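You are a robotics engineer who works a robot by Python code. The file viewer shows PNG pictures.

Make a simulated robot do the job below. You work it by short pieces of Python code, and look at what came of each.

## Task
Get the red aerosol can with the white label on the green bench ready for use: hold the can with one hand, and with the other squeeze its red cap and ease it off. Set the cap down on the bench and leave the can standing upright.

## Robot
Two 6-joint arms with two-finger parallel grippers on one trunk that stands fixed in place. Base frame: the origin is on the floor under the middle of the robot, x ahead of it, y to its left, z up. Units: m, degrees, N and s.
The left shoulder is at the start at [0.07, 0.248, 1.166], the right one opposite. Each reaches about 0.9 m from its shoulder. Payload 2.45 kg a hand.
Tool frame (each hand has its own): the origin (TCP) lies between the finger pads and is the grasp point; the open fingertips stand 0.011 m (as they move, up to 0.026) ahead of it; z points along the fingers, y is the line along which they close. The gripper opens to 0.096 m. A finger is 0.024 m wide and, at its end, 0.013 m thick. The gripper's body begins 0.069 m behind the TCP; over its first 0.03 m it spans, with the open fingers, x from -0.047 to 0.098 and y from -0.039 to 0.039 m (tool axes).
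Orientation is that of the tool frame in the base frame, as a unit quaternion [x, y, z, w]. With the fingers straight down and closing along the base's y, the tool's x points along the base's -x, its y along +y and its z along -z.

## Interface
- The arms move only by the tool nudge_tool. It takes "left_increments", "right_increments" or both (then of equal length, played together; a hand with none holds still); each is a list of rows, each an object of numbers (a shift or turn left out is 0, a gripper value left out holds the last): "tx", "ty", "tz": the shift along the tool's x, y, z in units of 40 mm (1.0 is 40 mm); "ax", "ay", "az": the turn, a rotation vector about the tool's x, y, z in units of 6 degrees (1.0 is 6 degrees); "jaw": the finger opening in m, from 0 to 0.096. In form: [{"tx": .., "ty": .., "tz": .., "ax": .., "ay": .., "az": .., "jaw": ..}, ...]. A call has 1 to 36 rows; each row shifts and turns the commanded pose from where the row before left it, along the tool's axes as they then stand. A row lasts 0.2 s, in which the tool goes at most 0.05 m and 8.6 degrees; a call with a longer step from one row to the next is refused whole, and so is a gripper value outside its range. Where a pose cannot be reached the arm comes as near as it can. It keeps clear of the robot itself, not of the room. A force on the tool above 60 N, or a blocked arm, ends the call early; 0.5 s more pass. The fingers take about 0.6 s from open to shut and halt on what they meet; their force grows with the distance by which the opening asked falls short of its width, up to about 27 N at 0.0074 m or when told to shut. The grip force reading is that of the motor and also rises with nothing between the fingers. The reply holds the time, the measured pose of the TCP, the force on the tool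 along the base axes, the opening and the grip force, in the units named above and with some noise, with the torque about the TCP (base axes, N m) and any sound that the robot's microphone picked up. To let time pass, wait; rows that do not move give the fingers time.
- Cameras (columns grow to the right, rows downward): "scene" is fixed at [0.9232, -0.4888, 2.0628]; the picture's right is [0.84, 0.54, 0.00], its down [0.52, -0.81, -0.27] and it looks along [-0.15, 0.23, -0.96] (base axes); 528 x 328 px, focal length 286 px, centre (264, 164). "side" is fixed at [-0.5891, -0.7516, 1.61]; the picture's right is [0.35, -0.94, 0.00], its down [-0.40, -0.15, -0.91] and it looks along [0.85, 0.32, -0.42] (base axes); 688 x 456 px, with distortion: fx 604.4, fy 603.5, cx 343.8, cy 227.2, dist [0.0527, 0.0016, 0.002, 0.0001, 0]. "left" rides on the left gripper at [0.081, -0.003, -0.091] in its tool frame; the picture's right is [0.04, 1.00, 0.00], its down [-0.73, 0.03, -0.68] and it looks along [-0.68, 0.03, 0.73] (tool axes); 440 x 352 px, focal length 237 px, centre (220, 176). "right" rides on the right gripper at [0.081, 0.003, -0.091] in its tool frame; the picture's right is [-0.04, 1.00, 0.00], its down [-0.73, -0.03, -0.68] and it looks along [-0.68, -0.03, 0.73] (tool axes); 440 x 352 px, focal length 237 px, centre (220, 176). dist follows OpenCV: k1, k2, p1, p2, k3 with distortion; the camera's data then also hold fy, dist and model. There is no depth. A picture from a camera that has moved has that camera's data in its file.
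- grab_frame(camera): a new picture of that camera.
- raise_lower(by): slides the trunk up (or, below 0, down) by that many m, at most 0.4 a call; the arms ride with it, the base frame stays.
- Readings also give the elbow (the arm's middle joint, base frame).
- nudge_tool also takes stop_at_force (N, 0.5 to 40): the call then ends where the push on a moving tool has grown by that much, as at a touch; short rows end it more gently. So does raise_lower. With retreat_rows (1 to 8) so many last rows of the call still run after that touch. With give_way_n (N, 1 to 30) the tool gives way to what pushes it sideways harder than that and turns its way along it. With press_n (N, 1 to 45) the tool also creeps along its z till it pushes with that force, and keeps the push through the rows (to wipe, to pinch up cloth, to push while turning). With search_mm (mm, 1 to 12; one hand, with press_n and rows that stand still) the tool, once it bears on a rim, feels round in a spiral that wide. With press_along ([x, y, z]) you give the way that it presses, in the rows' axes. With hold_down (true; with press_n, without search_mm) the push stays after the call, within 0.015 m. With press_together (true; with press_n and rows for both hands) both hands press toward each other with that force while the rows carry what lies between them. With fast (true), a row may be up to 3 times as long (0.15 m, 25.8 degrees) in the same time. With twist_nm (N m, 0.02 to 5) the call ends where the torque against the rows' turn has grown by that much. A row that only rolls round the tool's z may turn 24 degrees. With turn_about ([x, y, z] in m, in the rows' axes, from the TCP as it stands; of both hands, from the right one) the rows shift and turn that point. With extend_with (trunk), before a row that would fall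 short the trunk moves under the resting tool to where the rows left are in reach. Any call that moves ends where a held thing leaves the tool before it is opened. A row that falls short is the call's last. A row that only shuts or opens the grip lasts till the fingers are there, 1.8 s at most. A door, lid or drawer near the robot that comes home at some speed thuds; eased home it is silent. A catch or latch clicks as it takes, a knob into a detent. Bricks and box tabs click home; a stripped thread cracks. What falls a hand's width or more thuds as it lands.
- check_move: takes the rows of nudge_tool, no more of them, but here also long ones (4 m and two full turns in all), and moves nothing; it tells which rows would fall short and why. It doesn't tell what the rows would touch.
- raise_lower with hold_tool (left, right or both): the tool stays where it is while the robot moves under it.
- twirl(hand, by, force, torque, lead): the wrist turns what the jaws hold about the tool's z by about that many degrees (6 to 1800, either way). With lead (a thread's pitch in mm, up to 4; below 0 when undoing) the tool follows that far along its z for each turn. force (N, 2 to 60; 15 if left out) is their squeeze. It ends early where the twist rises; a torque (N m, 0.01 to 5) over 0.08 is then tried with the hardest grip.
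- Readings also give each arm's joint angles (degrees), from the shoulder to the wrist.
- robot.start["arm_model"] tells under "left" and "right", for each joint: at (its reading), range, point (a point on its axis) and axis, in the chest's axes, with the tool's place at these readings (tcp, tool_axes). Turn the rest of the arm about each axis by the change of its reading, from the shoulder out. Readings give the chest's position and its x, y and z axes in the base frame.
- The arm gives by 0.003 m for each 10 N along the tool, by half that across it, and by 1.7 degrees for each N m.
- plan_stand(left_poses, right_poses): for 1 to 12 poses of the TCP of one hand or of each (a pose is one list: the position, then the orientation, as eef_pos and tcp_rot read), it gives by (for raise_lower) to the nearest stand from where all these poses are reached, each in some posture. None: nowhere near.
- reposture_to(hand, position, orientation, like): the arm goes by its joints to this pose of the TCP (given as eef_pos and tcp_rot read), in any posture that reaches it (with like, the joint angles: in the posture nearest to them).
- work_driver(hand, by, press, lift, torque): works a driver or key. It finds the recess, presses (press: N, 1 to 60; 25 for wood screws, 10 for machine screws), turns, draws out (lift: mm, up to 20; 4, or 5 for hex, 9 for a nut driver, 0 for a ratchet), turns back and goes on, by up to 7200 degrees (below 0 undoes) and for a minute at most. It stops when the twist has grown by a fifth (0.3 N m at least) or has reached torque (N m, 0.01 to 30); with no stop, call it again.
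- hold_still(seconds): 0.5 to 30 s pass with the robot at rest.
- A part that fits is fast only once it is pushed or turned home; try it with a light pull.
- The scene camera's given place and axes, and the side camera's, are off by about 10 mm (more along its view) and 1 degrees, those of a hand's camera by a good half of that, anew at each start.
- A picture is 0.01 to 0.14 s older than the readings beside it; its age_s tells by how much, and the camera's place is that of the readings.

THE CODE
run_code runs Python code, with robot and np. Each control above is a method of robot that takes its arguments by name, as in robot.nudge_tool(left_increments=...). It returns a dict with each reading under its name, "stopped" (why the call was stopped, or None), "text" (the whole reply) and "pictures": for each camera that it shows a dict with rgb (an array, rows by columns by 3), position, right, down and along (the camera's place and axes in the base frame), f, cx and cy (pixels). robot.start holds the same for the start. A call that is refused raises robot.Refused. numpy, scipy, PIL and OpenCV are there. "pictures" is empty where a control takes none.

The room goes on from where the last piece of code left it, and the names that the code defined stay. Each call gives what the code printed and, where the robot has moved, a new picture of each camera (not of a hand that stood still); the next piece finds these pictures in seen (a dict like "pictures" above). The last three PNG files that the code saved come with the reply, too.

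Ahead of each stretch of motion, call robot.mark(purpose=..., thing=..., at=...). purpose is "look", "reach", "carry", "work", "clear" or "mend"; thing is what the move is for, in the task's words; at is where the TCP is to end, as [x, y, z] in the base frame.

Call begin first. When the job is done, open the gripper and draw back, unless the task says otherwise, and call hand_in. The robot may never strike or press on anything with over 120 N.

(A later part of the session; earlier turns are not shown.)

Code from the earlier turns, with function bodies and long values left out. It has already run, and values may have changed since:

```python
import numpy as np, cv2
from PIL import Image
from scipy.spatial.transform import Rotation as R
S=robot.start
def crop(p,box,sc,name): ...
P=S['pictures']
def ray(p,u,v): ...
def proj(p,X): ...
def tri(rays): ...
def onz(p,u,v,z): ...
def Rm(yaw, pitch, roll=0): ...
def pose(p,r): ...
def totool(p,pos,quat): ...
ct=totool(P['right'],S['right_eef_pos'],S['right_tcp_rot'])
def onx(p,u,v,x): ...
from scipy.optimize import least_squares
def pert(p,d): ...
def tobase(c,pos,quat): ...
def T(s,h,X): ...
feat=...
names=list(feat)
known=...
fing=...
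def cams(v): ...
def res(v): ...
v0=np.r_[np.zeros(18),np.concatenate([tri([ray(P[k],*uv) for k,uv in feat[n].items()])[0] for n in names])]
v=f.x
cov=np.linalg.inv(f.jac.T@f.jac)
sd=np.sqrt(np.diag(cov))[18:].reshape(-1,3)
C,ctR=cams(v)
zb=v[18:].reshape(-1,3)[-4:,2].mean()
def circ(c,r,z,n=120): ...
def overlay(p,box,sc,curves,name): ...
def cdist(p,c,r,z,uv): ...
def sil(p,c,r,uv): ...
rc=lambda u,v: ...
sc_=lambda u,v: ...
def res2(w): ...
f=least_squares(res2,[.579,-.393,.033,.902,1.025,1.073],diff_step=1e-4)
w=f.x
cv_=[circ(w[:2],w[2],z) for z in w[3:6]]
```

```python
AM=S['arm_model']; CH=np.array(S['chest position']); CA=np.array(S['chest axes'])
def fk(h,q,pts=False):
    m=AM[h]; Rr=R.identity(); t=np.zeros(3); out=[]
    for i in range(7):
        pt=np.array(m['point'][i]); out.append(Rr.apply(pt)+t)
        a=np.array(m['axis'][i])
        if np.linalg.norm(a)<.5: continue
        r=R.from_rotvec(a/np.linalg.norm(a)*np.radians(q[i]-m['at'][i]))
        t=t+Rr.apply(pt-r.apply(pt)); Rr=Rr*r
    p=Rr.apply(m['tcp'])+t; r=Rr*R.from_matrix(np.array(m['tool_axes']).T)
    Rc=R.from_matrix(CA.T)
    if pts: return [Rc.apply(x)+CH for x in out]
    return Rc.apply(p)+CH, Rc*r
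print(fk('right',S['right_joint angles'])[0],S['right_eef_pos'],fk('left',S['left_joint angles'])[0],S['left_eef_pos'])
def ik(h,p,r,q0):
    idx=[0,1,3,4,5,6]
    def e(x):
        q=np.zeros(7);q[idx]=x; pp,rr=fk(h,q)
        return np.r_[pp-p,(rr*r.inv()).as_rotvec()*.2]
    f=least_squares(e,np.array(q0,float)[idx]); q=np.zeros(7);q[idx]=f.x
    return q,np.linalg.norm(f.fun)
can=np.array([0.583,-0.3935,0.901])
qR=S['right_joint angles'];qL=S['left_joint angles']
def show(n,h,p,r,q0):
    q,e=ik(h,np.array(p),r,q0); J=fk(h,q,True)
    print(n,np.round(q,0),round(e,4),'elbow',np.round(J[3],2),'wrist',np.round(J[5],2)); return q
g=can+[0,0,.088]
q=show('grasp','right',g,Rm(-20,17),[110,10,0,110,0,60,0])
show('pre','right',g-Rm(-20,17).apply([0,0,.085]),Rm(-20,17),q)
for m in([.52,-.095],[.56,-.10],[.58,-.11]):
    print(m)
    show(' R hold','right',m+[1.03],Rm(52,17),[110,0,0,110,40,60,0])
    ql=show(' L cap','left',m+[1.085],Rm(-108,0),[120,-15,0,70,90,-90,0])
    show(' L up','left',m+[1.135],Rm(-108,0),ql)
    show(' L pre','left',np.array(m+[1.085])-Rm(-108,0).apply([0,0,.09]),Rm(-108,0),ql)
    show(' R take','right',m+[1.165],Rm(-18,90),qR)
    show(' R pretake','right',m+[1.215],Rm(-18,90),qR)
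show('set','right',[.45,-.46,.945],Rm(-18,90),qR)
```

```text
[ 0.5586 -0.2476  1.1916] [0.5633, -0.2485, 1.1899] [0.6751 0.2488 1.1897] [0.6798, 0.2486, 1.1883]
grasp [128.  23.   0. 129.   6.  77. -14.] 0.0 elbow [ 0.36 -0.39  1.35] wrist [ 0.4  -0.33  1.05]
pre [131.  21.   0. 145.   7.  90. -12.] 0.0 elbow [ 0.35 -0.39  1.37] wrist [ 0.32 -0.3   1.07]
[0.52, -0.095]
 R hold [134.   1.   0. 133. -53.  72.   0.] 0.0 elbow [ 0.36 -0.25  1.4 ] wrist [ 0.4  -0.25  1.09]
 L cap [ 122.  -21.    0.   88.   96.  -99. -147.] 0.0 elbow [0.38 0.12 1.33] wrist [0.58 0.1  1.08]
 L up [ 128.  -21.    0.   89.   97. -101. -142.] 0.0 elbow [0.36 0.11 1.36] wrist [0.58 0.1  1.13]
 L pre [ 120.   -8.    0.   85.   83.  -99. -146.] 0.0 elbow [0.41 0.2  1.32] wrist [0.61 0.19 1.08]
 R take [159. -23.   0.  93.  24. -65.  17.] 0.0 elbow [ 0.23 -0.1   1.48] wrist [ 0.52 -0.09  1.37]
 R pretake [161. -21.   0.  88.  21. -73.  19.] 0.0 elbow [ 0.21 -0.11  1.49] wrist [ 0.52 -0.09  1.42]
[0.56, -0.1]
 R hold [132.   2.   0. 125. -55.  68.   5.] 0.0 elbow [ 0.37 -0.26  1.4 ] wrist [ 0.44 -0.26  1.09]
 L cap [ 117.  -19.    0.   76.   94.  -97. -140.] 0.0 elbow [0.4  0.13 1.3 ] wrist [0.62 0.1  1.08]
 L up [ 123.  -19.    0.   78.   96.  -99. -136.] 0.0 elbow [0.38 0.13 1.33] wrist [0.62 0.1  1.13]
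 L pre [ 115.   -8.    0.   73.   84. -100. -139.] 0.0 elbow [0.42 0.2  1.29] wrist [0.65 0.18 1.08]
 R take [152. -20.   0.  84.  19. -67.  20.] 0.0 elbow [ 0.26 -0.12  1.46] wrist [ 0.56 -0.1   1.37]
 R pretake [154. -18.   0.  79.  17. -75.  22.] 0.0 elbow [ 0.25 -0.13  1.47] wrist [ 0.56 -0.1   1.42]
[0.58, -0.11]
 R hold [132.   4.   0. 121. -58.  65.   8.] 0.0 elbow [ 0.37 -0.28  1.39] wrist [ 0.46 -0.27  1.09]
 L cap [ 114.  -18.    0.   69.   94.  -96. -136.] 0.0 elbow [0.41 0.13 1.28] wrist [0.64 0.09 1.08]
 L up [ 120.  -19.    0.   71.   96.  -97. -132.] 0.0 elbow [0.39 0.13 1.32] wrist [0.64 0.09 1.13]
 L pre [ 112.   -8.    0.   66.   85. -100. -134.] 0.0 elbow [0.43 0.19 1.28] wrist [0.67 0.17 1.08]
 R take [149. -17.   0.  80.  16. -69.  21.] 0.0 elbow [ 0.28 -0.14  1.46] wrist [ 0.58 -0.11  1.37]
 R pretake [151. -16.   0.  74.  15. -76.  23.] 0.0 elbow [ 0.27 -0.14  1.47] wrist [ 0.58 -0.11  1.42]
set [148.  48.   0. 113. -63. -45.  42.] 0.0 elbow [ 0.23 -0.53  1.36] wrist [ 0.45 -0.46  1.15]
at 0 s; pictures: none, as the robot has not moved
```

```python
from scipy.spatial.transform import Slerp
from math import comb
last=S
def cur(h): return np.array(last[h+'_eef_pos']),R.from_quat(last[h+'_tcp_rot'])
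def bez(pts,s):
    n=len(pts)-1; return sum(comb(n,i)*s**i*(1-s)**(n-i)*np.array(p,float) for i,p in enumerate(pts))
def sstep(s,a=0,b=1):
    u=np.clip((s-a)/(b-a),0,1); return u*u*(3-2*u)
def slerp(r0,r1,s): return r0*R.from_rotvec((r0.inv()*r1).as_rotvec()*s)
def sample(fn,vmax=.036,wmax=7.2,n=None,ramp=3):
    # fn(s)->(p,r); even pace with soft start and end
    ss=np.linspace(0,1,401); ps=[fn(s) for s in ss]
    c=[0]
    for a,b in zip(ps[:-1],ps[1:]):
        c.append(c[-1]+max(np.linalg.norm(b[0]-a[0])/vmax,np.degrees((a[1].inv()*b[1]).magnitude())/wmax,1e-9))
    c=np.array(c)
    if n is None: n=int(np.ceil(c[-1]+ramp))
    wv=np.array([min(1,(i+1)/(ramp+1),(n-i)/(ramp+1)) for i in range(n)]); cs=np.cumsum(wv)/wv.sum()*c[-1]
    return [fn(s) for s in np.interp(cs,c,ss)]
def torows(p0,r0,poses,jaws=None):
    rows=[];p,r=p0,r0
    for i,(pn,rn) in enumerate(poses):
        t=r.inv().apply(pn-p)/.04; a=np.degrees((r.inv()*rn).as_rotvec())/6
        d=dict(zip(('tx','ty','tz','ax','ay','az'),map(float,np.r_[t,a])))
        if jaws is not None and jaws[i] is not None: d['jaw']=float(jaws[i])
        rows.append(d);p,r=pn,rn
    return rows
def joints(h,poses):
    q=last[h+'_joint angles'];Q=[]
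    for p,r in poses:
        q,e=ik(h,p,r,q);Q.append(q)
    return np.array(Q)
def rep(r):
    global last; last=r; print(r['text'])
def handpts(w=.096):
    pts=[]
    for sg in(-1,1):
        for x in(-.013,.013):
            for z in np.linspace(-.035,.011+(.096-w)*.28,5): pts+=[[x,sg*w/2,z],[x,sg*(w/2+.014),z]]
    for x in(-.047,0,.035):
        for y in(-.039,0,.039):
            for z in(-.069,-.1,-.13): pts.append([x,y,z])
    for x in(.065,.1):
        for y in(-.018,.018):
            for z in(-.072,-.11): pts.append([x,y,z])
    return np.array(pts)
def canclear(poses,c=can,w=.096,H=.175):
    o=[]
    for p,r in poses:
        X=r.apply(handpts(w))+p; dr=np.linalg.norm(X[:,:2]-c[:2],axis=1)-.0325; dz=X[:,2]-c[2]-H
        o.append((np.where(dz>0,np.hypot(np.maximum(dr,0),dz),dr).min(),X[:,2].min()-.901))
    return np.array(o)
YG,PG=-28,17
RG=Rm(YG,PG); g=can+[0,0,.088]
pre=g-RG.apply([0,0,.062])
p0,r0=cur('right')
ctrl=[p0,p0+[-.015,-.04,-.05],pre+[-.02,.012,.04],pre]
path1=sample(lambda s:(bez(ctrl,s),slerp(r0,RG,s)))
rows1=torows(p0,r0,path1)
print(len(rows1),pre); print(np.c_[joints('right',path1).round(0),canclear(path1)])
print(robot.check_move(right_increments=rows1)['text'])
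```

```text
14 [ 0.5306 -0.3657  1.0071]
[[ 155.        0.        0.       88.       -1.      -64.        1.
     0.1111    0.2736]
 [ 156.        1.        0.       93.       -2.      -59.        2.
     0.1035    0.2648]
 [ 158.        1.        0.       99.       -5.      -50.        6.
     0.0915    0.2509]
 [ 160.        3.        0.      107.      -11.      -38.       12.
     0.0748    0.2316]
 [ 162.        4.        0.      115.      -23.      -26.       25.
     0.058     0.2118]
 [ 162.        6.        0.      122.      -52.      -17.       55.
     0.0418    0.1918]
 [ 160.        7.        0.      128.     -104.      -17.      107.
     0.0281    0.1722]
 [ 157.        9.        0.      133.     -135.      -27.      139.
     0.0207    0.1535]
 [ 153.       11.        0.      137.     -148.      -40.      154.
     0.0241    0.1259]
 [ 147.       12.        0.      140.     -155.      -54.      162.
     0.0286    0.0957]
 [ 140.       12.        0.      141.     -158.      -68.      169.
     0.0322    0.0678]
 [ 135.       11.        0.      141.     -159.      -77.      174.
     0.0335    0.0487]
 [ 131.       10.        0.      140.     -159.      -82.      177.
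     0.0336    0.037 ]
 [ 130.        9.        0.      139.     -158.      -84.      178.
     0.0333    0.0315]]
right hand would fall short: row 13 (row 13: joint 6 at its end (1 is at the shoulder); short by 0.006 m and 3.0 degrees; another posture of the arm reaches the last pose; with extend_with the robot looks for a place from which the rows are in reach)
at 0 s; pictures: scene, side
```

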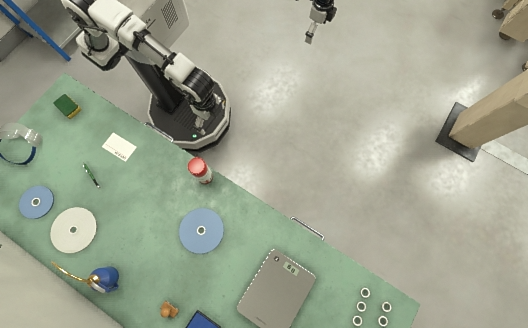

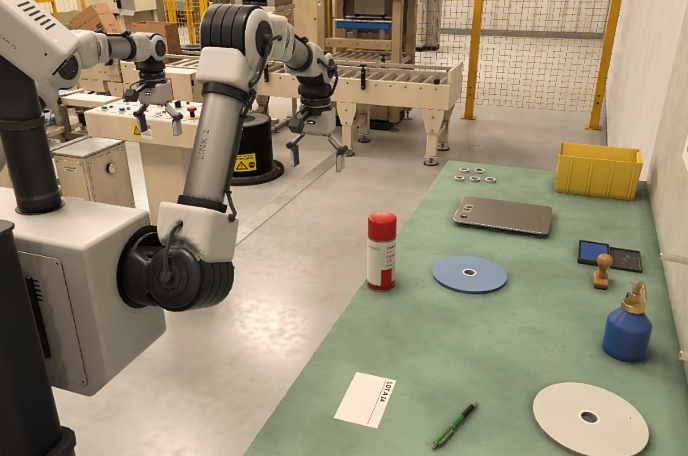

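```python
def jpath(h,pa,ra,pb,rb,qa,qb_guess,mid=None):
    qa,_=ik(h,pa,ra,qa); qb,e=ik(h,pb,rb,qb_guess)
    ctrl=[qa]+([] if mid is None else [qa+(qb-qa)*t+np.array(d,float) for t,d in mid])+[qb]
    return (lambda s: fk(h,bez(ctrl,s))),qa,qb,ctrl
fn,qa,qb,_=jpath('right',p0,r0,pre,RG,last['right_joint angles'],[130,10,0,138,20,85,-5],mid=[(.5,[6,-2,0,14,0,0,0])])
print(qa.round(0),qb.round(0))
path1=sample(fn)
rows1=torows(p0,r0,path1)
print(len(rows1)); print(np.c_[joints('right',path1).round(0),np.array([p for p,r in path1]).round(3),canclear(path1).round(3)])
print(robot.check_move(right_increments=rows1)['text'])
```

```text
[154.   0.   0.  86.  -0. -67.  -0.] [130.   9.   0. 139.  22.  84.  -2.]
16
[[153.      0.      0.     88.      0.    -65.     -0.      0.565  -0.248
    1.182   0.108   0.269]
 [153.      0.      0.     90.      1.    -60.     -0.      0.569  -0.246
    1.165   0.094   0.252]
 [152.      1.      0.     94.      2.    -52.     -0.      0.574  -0.244
    1.141   0.076   0.225]
 [151.      1.      0.    100.      4.    -41.     -0.      0.58   -0.243
    1.107   0.06    0.189]
 [150.      2.      0.    106.      6.    -28.     -0.      0.584  -0.244
    1.074   0.054   0.153]
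 [148.      2.      0.    111.      8.    -14.     -1.      0.586  -0.248
    1.045   0.048   0.122]
 [146.      3.      0.    116.     10.     -1.     -1.      0.586  -0.256
    1.023   0.041   0.099]
 [144.      4.      0.    121.     11.     12.     -1.      0.583  -0.268
    1.007   0.03    0.082]
 [142.      5.      0.    125.     13.     24.     -1.      0.579  -0.281
    0.996   0.016   0.072]
 [140.      5.      0.    128.     15.     36.     -1.      0.574  -0.296
    0.99    0.002   0.066]
 [138.      6.      0.    131.     16.     47.     -1.      0.566  -0.313
    0.988  -0.005   0.052]
 [135.      7.      0.    134.     18.     58.     -1.      0.558  -0.329
    0.99   -0.001   0.042]
 [133.      8.      0.    136.     20.     69.     -2.      0.548  -0.345
    0.995   0.009   0.035]
 [131.      8.      0.    138.     21.     77.     -2.      0.539  -0.356
    1.      0.02    0.033]
 [130.      9.      0.    139.     21.     82.     -2.      0.534  -0.362
    1.005   0.029   0.032]
 [130.      9.      0.    139.     22.     84.     -2.      0.531  -0.366
    1.007   0.033   0.032]]
every row is in reach
at 0 s; pictures: scene, side
```

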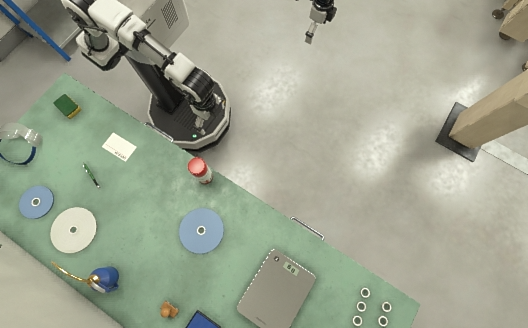

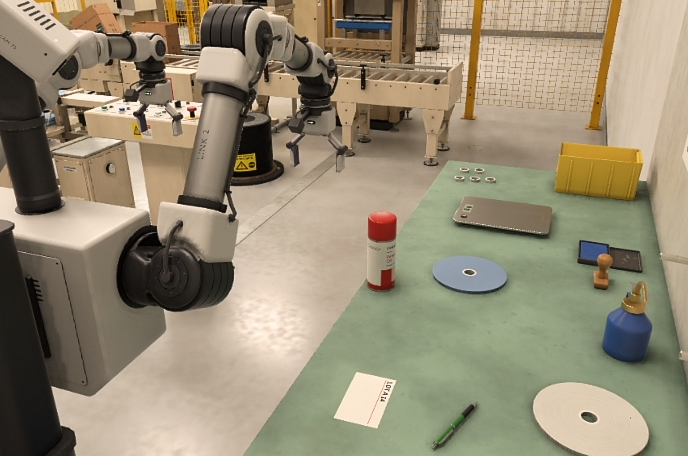

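```python
def hpath(h,ctrl,ra,rb,qa,qb_guess,wfun=lambda s:s):
    # TCP on a Bezier curve, wrist joints turned evenly
    qa,_=ik(h,np.array(ctrl[0]),ra,qa); qb,e=ik(h,np.array(ctrl[-1]),rb,qb_guess)
    ss=np.linspace(0,1,41);Q=[];q=qa.copy()
    for s in ss:
        q=q.copy(); q[4:]=(qa+(qb-qa)*wfun(s))[4:]; pt=bez(ctrl,s)
        def e(x):
            qq=q.copy();qq[[0,1,3]]=x; return fk(h,qq)[0]-pt
        q[[0,1,3]]=least_squares(e,q[[0,1,3]],xtol=1e-12,ftol=1e-14,gtol=1e-14).x; Q.append(q)
    from scipy.interpolate import CubicSpline
    cs=CubicSpline(ss,np.array(Q))
    return (lambda s: fk(h,cs(s))),np.array(Q)
ctrl=[p0,p0+[-.025,-.025,-.05],pre+[-.035,.03,.045],pre]
fn,Q=hpath('right',ctrl,r0,RG,last['right_joint angles'],[130,10,0,138,20,85,-5])
path1=sample(fn)
rows1=torows(p0,r0,path1)
print(len(rows1)); np.set_printoptions(linewidth=200)
print(np.c_[joints('right',path1).round(0),np.array([p for p,r in path1]).round(3),canclear(path1).round(3)])
print(robot.check_move(right_increments=rows1)['text'])
```

```text
22
[[155.      1.      0.     88.      0.    -65.     -0.      0.562  -0.25    1.187   0.111   0.274]
 [156.      2.      0.     92.      1.    -60.     -0.      0.56   -0.252   1.182   0.105   0.266]
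 [158.      4.      0.     97.      2.    -53.     -0.      0.556  -0.257   1.175   0.095   0.255]
 [160.      8.      0.    103.      3.    -44.     -0.      0.551  -0.262   1.164   0.081   0.239]
 [162.     13.      0.    109.      4.    -36.     -0.      0.546  -0.268   1.154   0.068   0.223]
 [163.     17.      0.    113.      6.    -28.     -0.      0.542  -0.274   1.145   0.056   0.208]
 [164.     23.      0.    118.      7.    -21.     -1.      0.538  -0.28    1.135   0.047   0.194]
 [165.     28.      0.    121.      8.    -14.     -1.      0.534  -0.286   1.126   0.041   0.18 ]
 [165.     34.      0.    125.      9.     -7.     -1.      0.531  -0.292   1.117   0.04    0.166]
 [165.     39.      0.    128.     10.      1.     -1.      0.528  -0.298   1.107   0.042   0.153]
 [165.     43.      0.    132.     11.     10.     -1.      0.524  -0.307   1.095   0.044   0.139]
 [163.     42.      0.    136.     13.     20.     -1.      0.521  -0.316   1.081   0.043   0.126]
 [161.     37.      0.    138.     14.     28.     -1.      0.519  -0.322   1.071   0.042   0.119]
 [158.     33.      0.    139.     15.     34.     -1.      0.518  -0.328   1.063   0.041   0.115]
 [155.     28.      0.    140.     15.     40.     -1.      0.517  -0.333   1.055   0.04    0.111]
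 [152.     23.      0.    141.     16.     47.     -1.      0.518  -0.339   1.047   0.04    0.108]
 [148.     19.      0.    142.     18.     54.     -1.      0.518  -0.345   1.038   0.039   0.095]
 [143.     15.      0.    142.     19.     62.     -2.      0.52   -0.351   1.029   0.039   0.077]
 [138.     12.      0.    142.     20.     71.     -2.      0.523  -0.357   1.02    0.037   0.059]
 [134.     10.      0.    141.     21.     78.     -2.      0.526  -0.362   1.013   0.036   0.045]
 [131.      9.      0.    140.     22.     82.     -2.      0.529  -0.364   1.009   0.034   0.036]
 [130.      9.      0.    139.     22.     84.     -2.      0.531  -0.366   1.007   0.033   0.032]]
every row is in reach
at 0 s; pictures: scene, side
```

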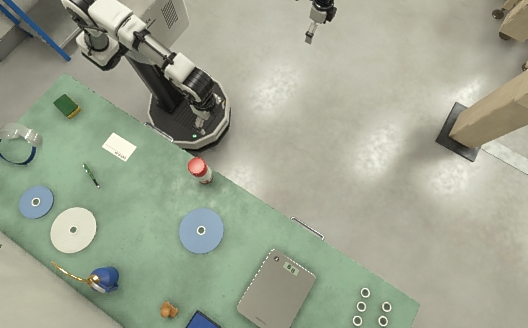

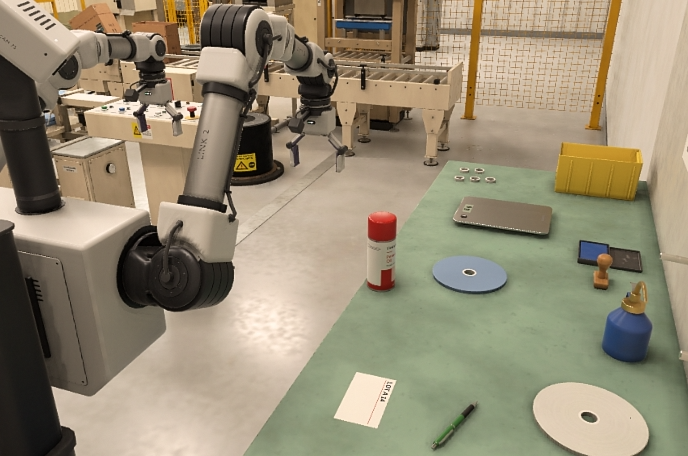

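```python
IDX=[0,1,3,4,5,6]
def optpath(h,pa,ra,pb,rb,qa,qb_guess,pen,nm=3,wc=300):
    qa,_=ik(h,pa,ra,qa); qb,e=ik(h,pb,rb,qb_guess)
    base=[qa+(qb-qa)*(i+1)/(nm+1) for i in range(nm)]
    lo=np.array(AM[h]['range'])[:,0];hi=np.array(AM[h]['range'])[:,1]
    def mk(x):
        c=[qa]
        for i in range(nm):
            q=base[i].copy();q[IDX]+=x[6*i:6*i+6];c.append(q)
        return c+[qb]
    ss=np.linspace(0,1,17)
    def e(x):
        c=mk(x);Q=np.array([bez(c,s) for s in ss]);ps=[fk(h,q) for q in Q]
        Pp=np.array([p for p,r in ps])
        return np.r_[(np.diff(Q,axis=0)*[1,1.5,0,1,1.5,.7,1]).ravel()*.1,np.diff(Pp,axis=0).ravel()*60,pen(ps,ss)*wc,np.maximum(Q-(hi-3),0)[:,IDX].ravel(),np.maximum(lo+3-Q,0)[:,IDX].ravel()]
    f=least_squares(e,np.zeros(6*nm),max_nfev=40,diff_step=None,x_scale=10)
    c=mk(f.x); return (lambda s: fk(h,bez(c,s))),c
def pen1(ps,ss):
    c=canclear(ps); return np.r_[np.maximum(.031-c[:,0],0),np.maximum(.03-c[:,1],0)]
fn,c=optpath('right',p0,r0,pre,RG,last['right_joint angles'],[130,10,0,138,20,85,-5],pen1,wc=1000)
path1=sample(fn)
rows1=torows(p0,r0,path1)
print(len(rows1))
print(np.c_[joints('right',path1).round(0),np.array([p for p,r in path1]).round(3),canclear(path1).round(3)])
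print(robot.check_move(right_increments=rows1)['text'])
```

```text
15
[[154.      1.      0.     88.      0.    -64.      0.      0.563  -0.249   1.185   0.109   0.271]
 [155.      2.      0.     92.      1.    -59.      0.      0.562  -0.251   1.174   0.098   0.258]
 [156.      3.      0.     98.      2.    -50.      0.      0.563  -0.252   1.158   0.083   0.238]
 [157.      5.      0.    105.      4.    -37.      0.      0.563  -0.253   1.135   0.065   0.212]
 [158.      6.      0.    112.      6.    -23.      1.      0.563  -0.254   1.113   0.051   0.187]
 [157.      6.      0.    119.      7.     -9.      1.      0.56   -0.257   1.091   0.044   0.163]
 [156.      6.      0.    126.      9.      5.      1.      0.554  -0.263   1.07    0.04    0.141]
 [153.      7.      0.    131.     12.     19.      2.      0.546  -0.274   1.053   0.035   0.123]
 [150.      7.      0.    136.     14.     33.      1.      0.537  -0.289   1.039   0.031   0.11 ]
 [147.      7.      0.    139.     17.     46.      1.      0.53   -0.307   1.029   0.031   0.093]
 [142.      7.      0.    141.     19.     58.      1.      0.526  -0.325   1.022   0.031   0.074]
 [138.      8.      0.    141.     20.     69.     -0.      0.526  -0.342   1.016   0.031   0.056]
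 [134.      8.      0.    141.     21.     77.     -1.      0.528  -0.354   1.012   0.032   0.044]
 [131.      9.      0.    140.     22.     82.     -1.      0.53   -0.362   1.009   0.033   0.036]
 [130.      9.      0.    139.     22.     84.     -2.      0.531  -0.366   1.007   0.033   0.032]]
every row is in reach
at 0 s; pictures: scene, side
```

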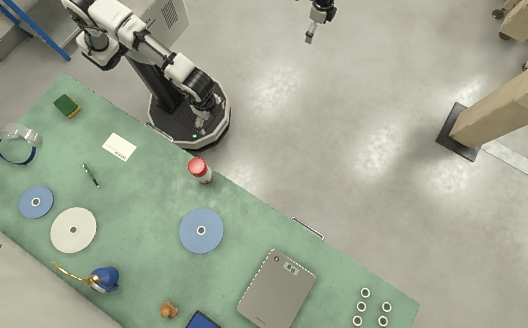

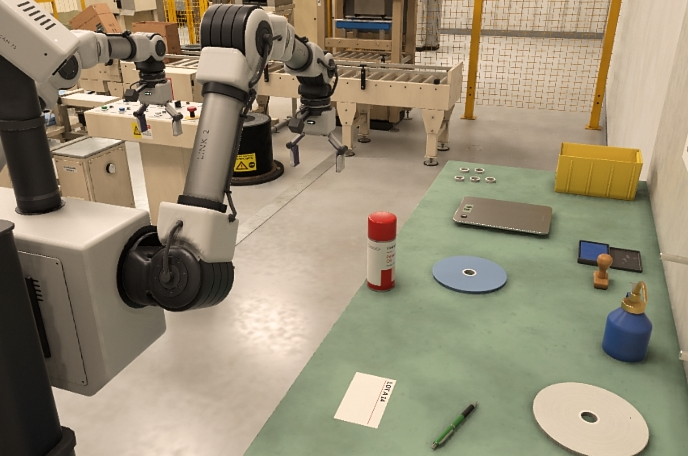

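```python
path1=sample(fn,wmax=6.5); rows1=torows(p0,r0,path1)
robot.mark(purpose="reach",thing="red aerosol can",at=list(map(float,g)))
rep(robot.nudge_tool(right_increments=rows1))
print(pre,RG.as_quat())
```

```text
time: 4.7
left_eef_pos: [0.6795, 0.2485, 1.188]
left_tcp_rot: [0.0, 1.0, 0.001, -0.001]
left_wrist_force: [-0.3, -0.2, 1.0]
left_moment: [0.02, 0.0, -0.02]
left_width: 0.096
left_grasp_force: 0.1
left_joint angles: [134.0, 0.0, 0.0, 51.1, 0.0, -82.7, 0.0]
left_elbow: [0.363, 0.2512, 1.4051]
right_eef_pos: [0.5301, -0.3644, 1.0073]
right_tcp_rot: [0.194, 0.78, -0.145, 0.577]
right_wrist_force: [0.0, 0.0, 1.2]
right_moment: [-0.03, 0.0, -0.03]
right_width: 0.0959
right_grasp_force: 0.0
right_joint angles: [129.7, 8.4, 0.0, 140.2, 22.3, 85.2, -1.0]
right_elbow: [0.376, -0.3018, 1.3788]
right joints allow a turn about the tool's z of: [170.0, -170.0]
trunk travel left (down, up): [-0.65, 0.19]
chest position: [0.0046, 0.0004, 1.1649]
chest axes: [[1.0, 0.0, -0.0042], [0.0, 1.0, 0.0002], [0.0042, -0.0002, 1.0]]
[ 0.5306 -0.3657  1.0071] [ 0.1945  0.78   -0.1439  0.5772]
at 5 s; pictures: scene, right, side
```

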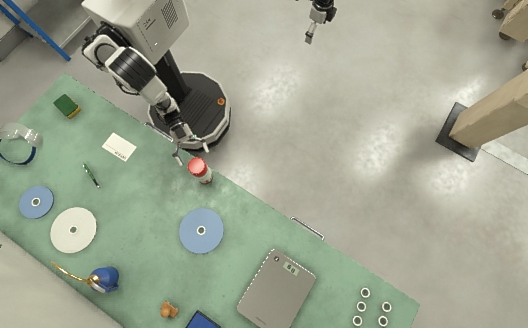

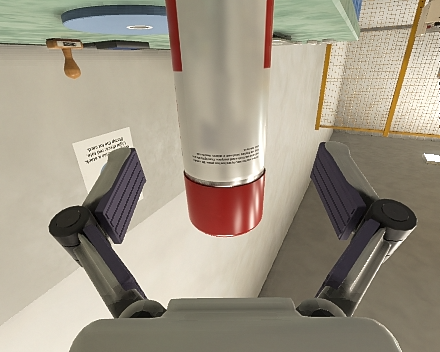

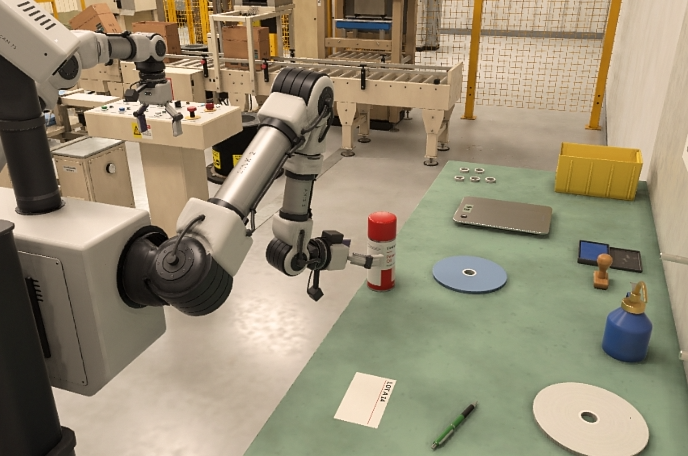

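```python
cR=tobase(ctR,last['right_eef_pos'],last['right_tcp_rot']); cR['rgb']=seen['right']['rgb']
overlay(cR,(140,0,320,260),4,[circ(can,.0325,z) for z in(.96,.989,1.028,1.075)],'a.png')
crop(seen['side'],(260,200,420,320),6,'b.png')
```

```text
at 5 s; pictures: a.png, b.png
```

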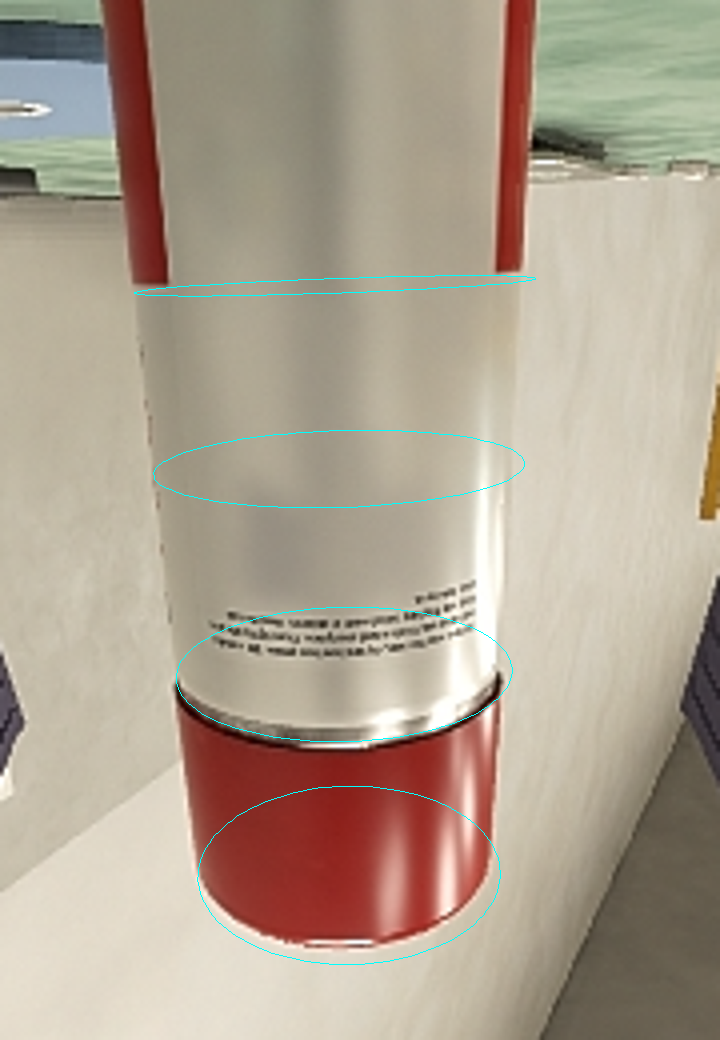

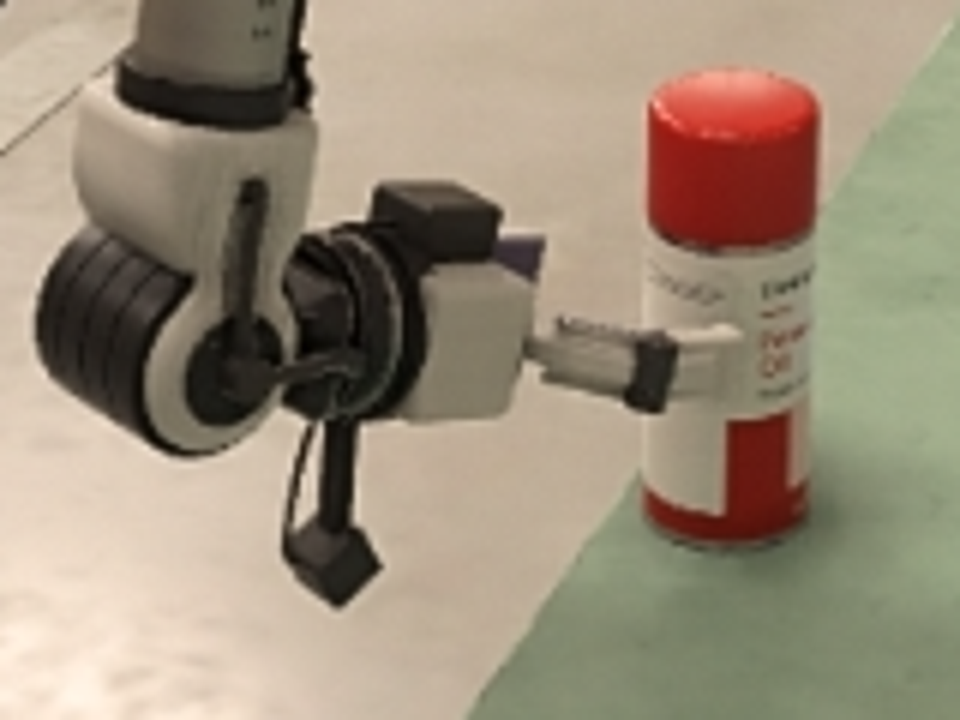

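```python
g=can+[0,0,.088]+RG.apply([0,-.001,0])
p0,r0=cur('right')
ps=sample(lambda s:(p0+(g-p0)*s,slerp(r0,RG,s)),vmax=.016,ramp=2)
rows=torows(p0,r0,ps)+[{'jaw':0.0}]
print(len(rows))
rep(robot.nudge_tool(right_increments=rows))
```

```text
7
time: 7.3
left_eef_pos: [0.6795, 0.2484, 1.188]
left_tcp_rot: [0.0, 1.0, 0.001, -0.001]
left_wrist_force: [0.4, 0.3, -0.3]
left_moment: [0.01, -0.02, 0.0]
left_width: 0.096
left_grasp_force: 0.1
left_joint angles: [134.0, 0.0, 0.0, 51.1, 0.0, -82.7, 0.0]
left_elbow: [0.363, 0.2512, 1.4051]
right_eef_pos: [0.5828, -0.3952, 0.9886]
right_tcp_rot: [0.194, 0.779, -0.142, 0.579]
right_wrist_force: [-0.4, 0.8, -0.5]
right_moment: [0.0, -0.04, 0.03]
right_width: 0.0647
right_grasp_force: 27.0
right_joint angles: [126.9, 15.3, 0.0, 128.8, 17.7, 78.8, -7.8]
right_elbow: [0.3791, -0.3491, 1.3598]
right joints allow a turn about the tool's z of: [180.0, -160.0]
trunk travel left (down, up): [-0.65, 0.19]
chest position: [0.0047, 0.0003, 1.1649]
chest axes: [[1.0, 0.0, -0.0043], [0.0, 1.0, 0.0003], [0.0043, -0.0003, 1.0]]
at 7 s; pictures: scene, right, side
```

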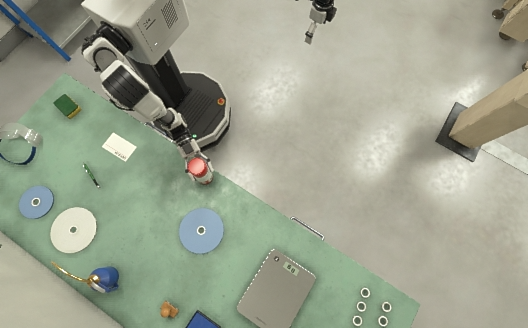

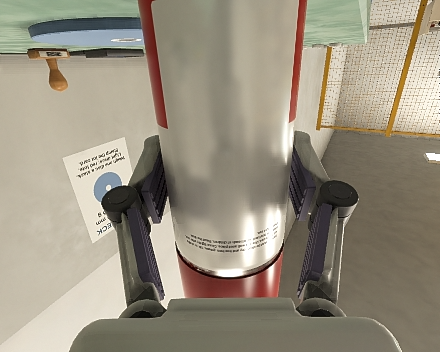

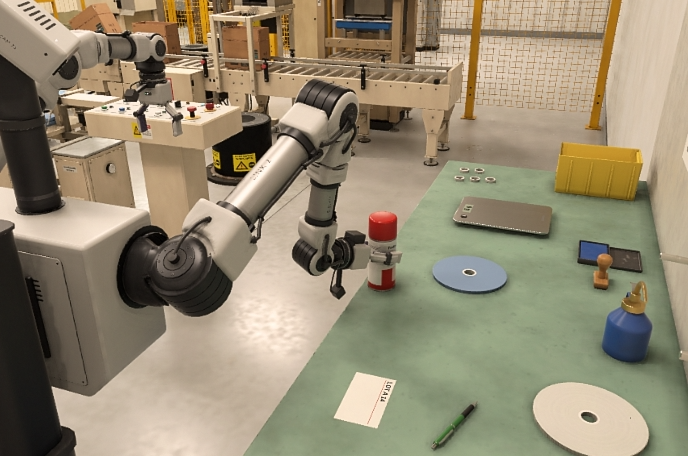

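```python
gp,gr=cur('right')   # pose at which the can stands on the bench
YH=45; YL=-108
m=np.array([0.58,-0.105,1.035])
RH=R.from_euler('z',YH-YG,degrees=True)*gr
RL=Rm(YL,0)
capz=m[2]+(1.030-gp[2])   # cap's lower edge
lg=np.array([m[0],m[1],capz+.017]); lpre=lg-RL.apply([0,0,.085])
ctrlR=[gp,gp+[0,0,.06],m+[0,-.16,.01],m]
fR=lambda s:(bez(ctrlR,s),slerp(gr,RH,sstep(s,.15,1)))
pl,rl=cur('left')
ctrlL=[pl,pl+[-.01,-.08,-.04],lpre-RL.apply([0,0,.07])+[0,0,.005],lpre]
fL=lambda s:(bez(ctrlL,s),slerp(rl,RL,s))
n=max(len(sample(fR,vmax=.028,wmax=6)),len(sample(fL)))
pR=sample(fR,vmax=.028,wmax=6,n=n);pL=sample(fL,n=n)
print(n);print(np.c_[joints('right',pR).round(0),np.array([p for p,r in pR]).round(3)]);print(np.c_[joints('left',pL).round(0),np.array([p for p,r in pL]).round(3)])
rowsR=torows(gp,gr,pR);rowsL=torows(pl,rl,pL)
print(robot.check_move(right_increments=rowsR,left_increments=rowsL)['text'])
from scipy.spatial.distance import cdist as cd
print('hands apart at the cap',cd(RH.apply(handpts(.065))+m,RL.apply(handpts())+lg).min())
```

```text
22
[[128.     15.      0.    128.     18.     77.     -9.      0.583  -0.395   0.994]
 [129.     15.      0.    129.     19.     77.     -9.      0.583  -0.392   1.004]
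 [131.     13.      0.    130.     20.     75.     -8.      0.583  -0.381   1.017]
 [133.     13.      0.    132.     16.     75.     -9.      0.582  -0.365   1.026]
 [134.     14.      0.    133.     11.     75.    -10.      0.582  -0.353   1.03 ]
 [135.     15.      0.    134.      6.     74.    -11.      0.582  -0.341   1.033]
 [136.     17.      0.    135.      0.     73.    -12.      0.582  -0.329   1.036]
 [136.     19.      0.    135.     -5.     72.    -14.      0.582  -0.318   1.037]
 [136.     20.      0.    135.    -10.     70.    -15.      0.581  -0.306   1.038]
 [137.     21.      0.    135.    -15.     68.    -15.      0.581  -0.294   1.039]
 [137.     22.      0.    134.    -20.     66.    -15.      0.581  -0.281   1.04 ]
 [137.     23.      0.    133.    -25.     64.    -15.      0.581  -0.268   1.041]
 [137.     23.      0.    132.    -31.     62.    -13.      0.581  -0.254   1.041]
 [137.     22.      0.    131.    -36.     61.    -11.      0.581  -0.239   1.041]
 [136.     21.      0.    130.    -41.     60.     -9.      0.58   -0.222   1.04 ]
 [136.     18.      0.    129.    -45.     60.     -5.      0.58   -0.203   1.04 ]
 [135.     15.      0.    127.    -49.     61.     -2.      0.58   -0.181   1.039]
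 [134.     11.      0.    126.    -51.     62.      1.      0.58   -0.16    1.038]
 [134.      7.      0.    125.    -50.     64.      3.      0.58   -0.138   1.037]
 [133.      3.      0.    125.    -49.     66.      5.      0.58   -0.121   1.036]
 [133.      1.      0.    125.    -48.     67.      6.      0.58   -0.11    1.035]
 [133.     -1.      0.    125.    -47.     68.      7.      0.58   -0.105   1.035]]
[[ 133.      -0.       0.      51.       1.     -82.      -1.       0.679    0.245    1.186]
 [ 135.       0.       0.      54.       3.     -79.      -4.       0.678    0.239    1.183]
 [ 137.       0.       0.      59.       7.     -74.      -8.       0.677    0.229    1.178]
 [ 139.       1.       0.      64.      12.     -68.     -15.       0.674    0.215    1.172]
 [ 140.       1.       0.      69.      18.     -63.     -23.       0.671    0.2      1.165]
 [ 141.       1.       0.      73.      24.     -59.     -32.       0.668    0.185    1.159]
 [ 141.       2.       0.      77.      31.     -57.     -41.       0.664    0.17     1.152]
 [ 141.       2.       0.      80.      38.     -55.     -51.       0.66     0.154    1.146]
 [ 141.       2.       0.      82.      46.     -55.     -62.       0.656    0.139    1.139]
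 [ 140.       2.       0.      84.      53.     -55.     -72.       0.652    0.123    1.133]
 [ 138.       1.       0.      86.      60.     -58.     -82.       0.647    0.107    1.128]
 [ 137.       1.       0.      86.      66.     -60.     -91.       0.643    0.091    1.122]
 [ 135.       0.       0.      86.      70.     -64.     -99.       0.638    0.076    1.117]
 [ 132.      -0.       0.      86.      74.     -69.    -106.       0.633    0.061    1.112]
 [ 130.      -1.       0.      85.      78.     -73.    -112.       0.629    0.046    1.108]
 [ 127.      -3.       0.      83.      80.     -78.    -117.       0.624    0.032    1.104]
 [ 124.      -4.       0.      80.      82.     -83.    -122.       0.62     0.018    1.1  ]
 [ 121.      -5.       0.      77.      83.     -88.    -126.       0.616    0.005    1.098]
 [ 118.      -6.       0.      74.      84.     -93.    -130.       0.612   -0.007    1.095]
 [ 116.      -7.       0.      70.      85.     -96.    -132.       0.609   -0.016    1.094]
 [ 114.      -8.       0.      68.      85.     -99.    -133.       0.607   -0.022    1.094]
 [ 113.      -8.       0.      67.      85.    -100.    -134.       0.606   -0.024    1.093]]
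every row is in reach
hands apart at the cap 0.019737115994520122
at 7 s; pictures: scene, side
```

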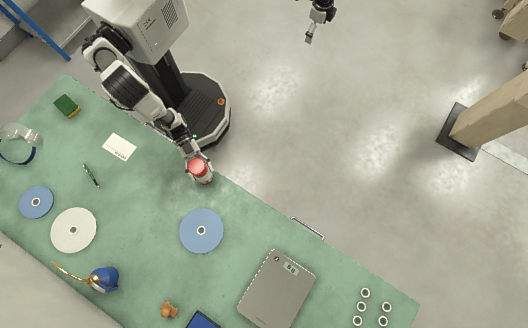

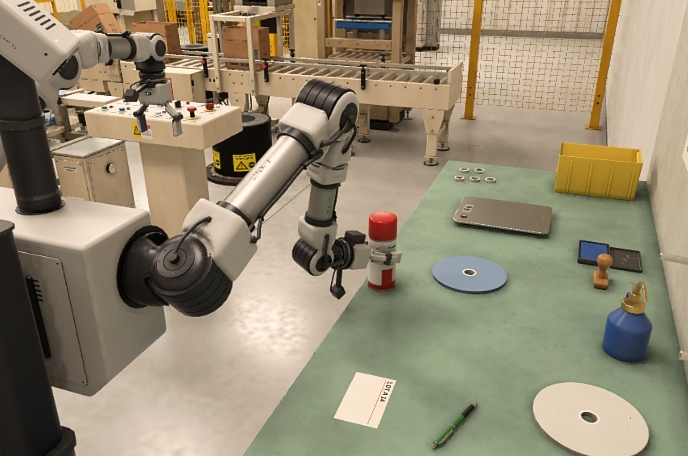

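```python
YH=48; RH=R.from_euler('z',YH-YG,degrees=True)*gr
def fR(s):
    p=bez(ctrlR,s); return p,slerp(gr,RH,(p[1]-gp[1])/(m[1]-gp[1]))
n=max(len(sample(fR,vmax=.028,wmax=6)),len(sample(fL)))
pR=sample(fR,vmax=.028,wmax=6,n=n);pL=sample(fL,n=n)
rowsR=torows(gp,gr,pR);rowsL=torows(pl,rl,pL)
print(joints('right',pR).round(0)[::3])
t=robot.check_move(right_increments=rowsR,left_increments=rowsL)['text'];print(t)
assert 'every row' in t
robot.mark(purpose="carry",thing="red aerosol can",at=list(map(float,m)))
rep(robot.nudge_tool(right_increments=rowsR,left_increments=rowsL))
print(m,lpre)
```

```text
[[128.  16.   0. 128.  18.  78.  -9.]
 [133.  15.   0. 132.  12.  75. -11.]
 [136.  15.   0. 135.   1.  73. -11.]
 [136.  13.   0. 136. -11.  71. -10.]
 [136.  11.   0. 134. -22.  69.  -7.]
 [135.   8.   0. 131. -34.  67.  -2.]
 [134.   4.   0. 126. -46.  66.   4.]
 [133.   1.   0. 123. -52.  67.   7.]]
every row is in reach
time: 13.0
left_eef_pos: [0.6054, -0.0247, 1.0934]
left_tcp_rot: [0.572, 0.415, -0.571, 0.419]
left_wrist_force: [-0.9, 0.2, -0.3]
left_moment: [0.02, 0.07, 0.01]
left_width: 0.096
left_grasp_force: 0.1
left_joint angles: [114.6, -8.4, 0.0, 68.8, 85.4, -99.7, -135.6]
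left_elbow: [0.4217, 0.1941, 1.2922]
right_eef_pos: [0.5807, -0.1047, 1.0354]
right_tcp_rot: [-0.324, 0.736, 0.244, 0.543]
right_wrist_force: [-0.2, -0.6, -3.3]
right_moment: [0.03, 0.0, 0.0]
right_width: 0.0647
right_grasp_force: 26.9
right_joint angles: [133.3, 0.8, 0.0, 124.5, -50.8, 67.1, 7.0]
right_elbow: [0.3662, -0.2526, 1.4]
left joints allow a turn about the tool's z of: [30.0, -300.0]
right joints allow a turn about the tool's z of: [160.0, -180.0]
trunk travel left (down, up): [-0.65, 0.19]
chest position: [0.0053, 0.0001, 1.1648]
chest axes: [[1.0, 0.0, -0.0048], [0.0, 1.0, 0.0004], [0.0048, -0.0004, 1.0]]
[ 0.58  -0.105  1.035] [ 0.6063 -0.0242  1.0934]
at 13 s; pictures: scene, right, left, side
```

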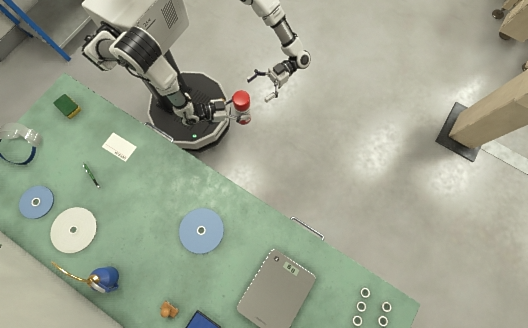

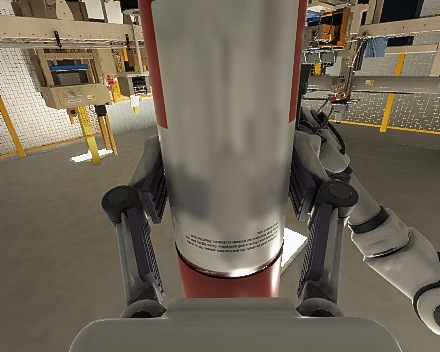

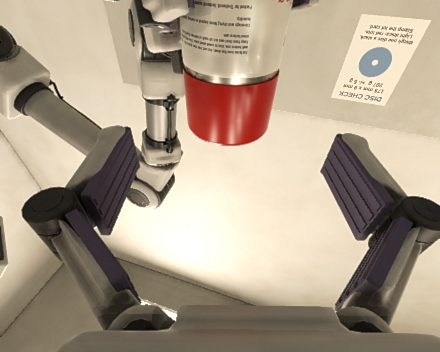

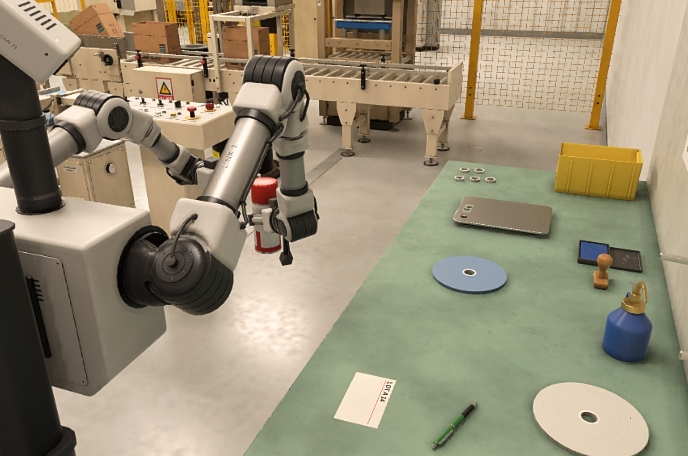

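```python
ctL0=totool(seen['left'],last['left_eef_pos'],last['left_tcp_rot']); print({k:v for k,v in ctL0.items() if k!='rgb'})
crop(seen['left'],(160,0,310,160),6,'a.png')
im=Image.fromarray(seen['left']['rgb']); im.resize((1320,1056),Image.BICUBIC).save('b.png')
crop(seen['scene'],(190,40,320,140),8,'c.png')
```

```text
{'position': array([ 0.0813, -0.0021, -0.0913]), 'right': array([0.0404, 0.9992, 0.0004]), 'down': array([-0.7336,  0.0299, -0.6789]), 'along': array([-0.6783,  0.0271,  0.7344]), 'f': 237.3, 'cx': 220.0, 'cy': 176.0, 'age_s': 0.03}
at 13 s; pictures: a.png, b.png, c.png
```

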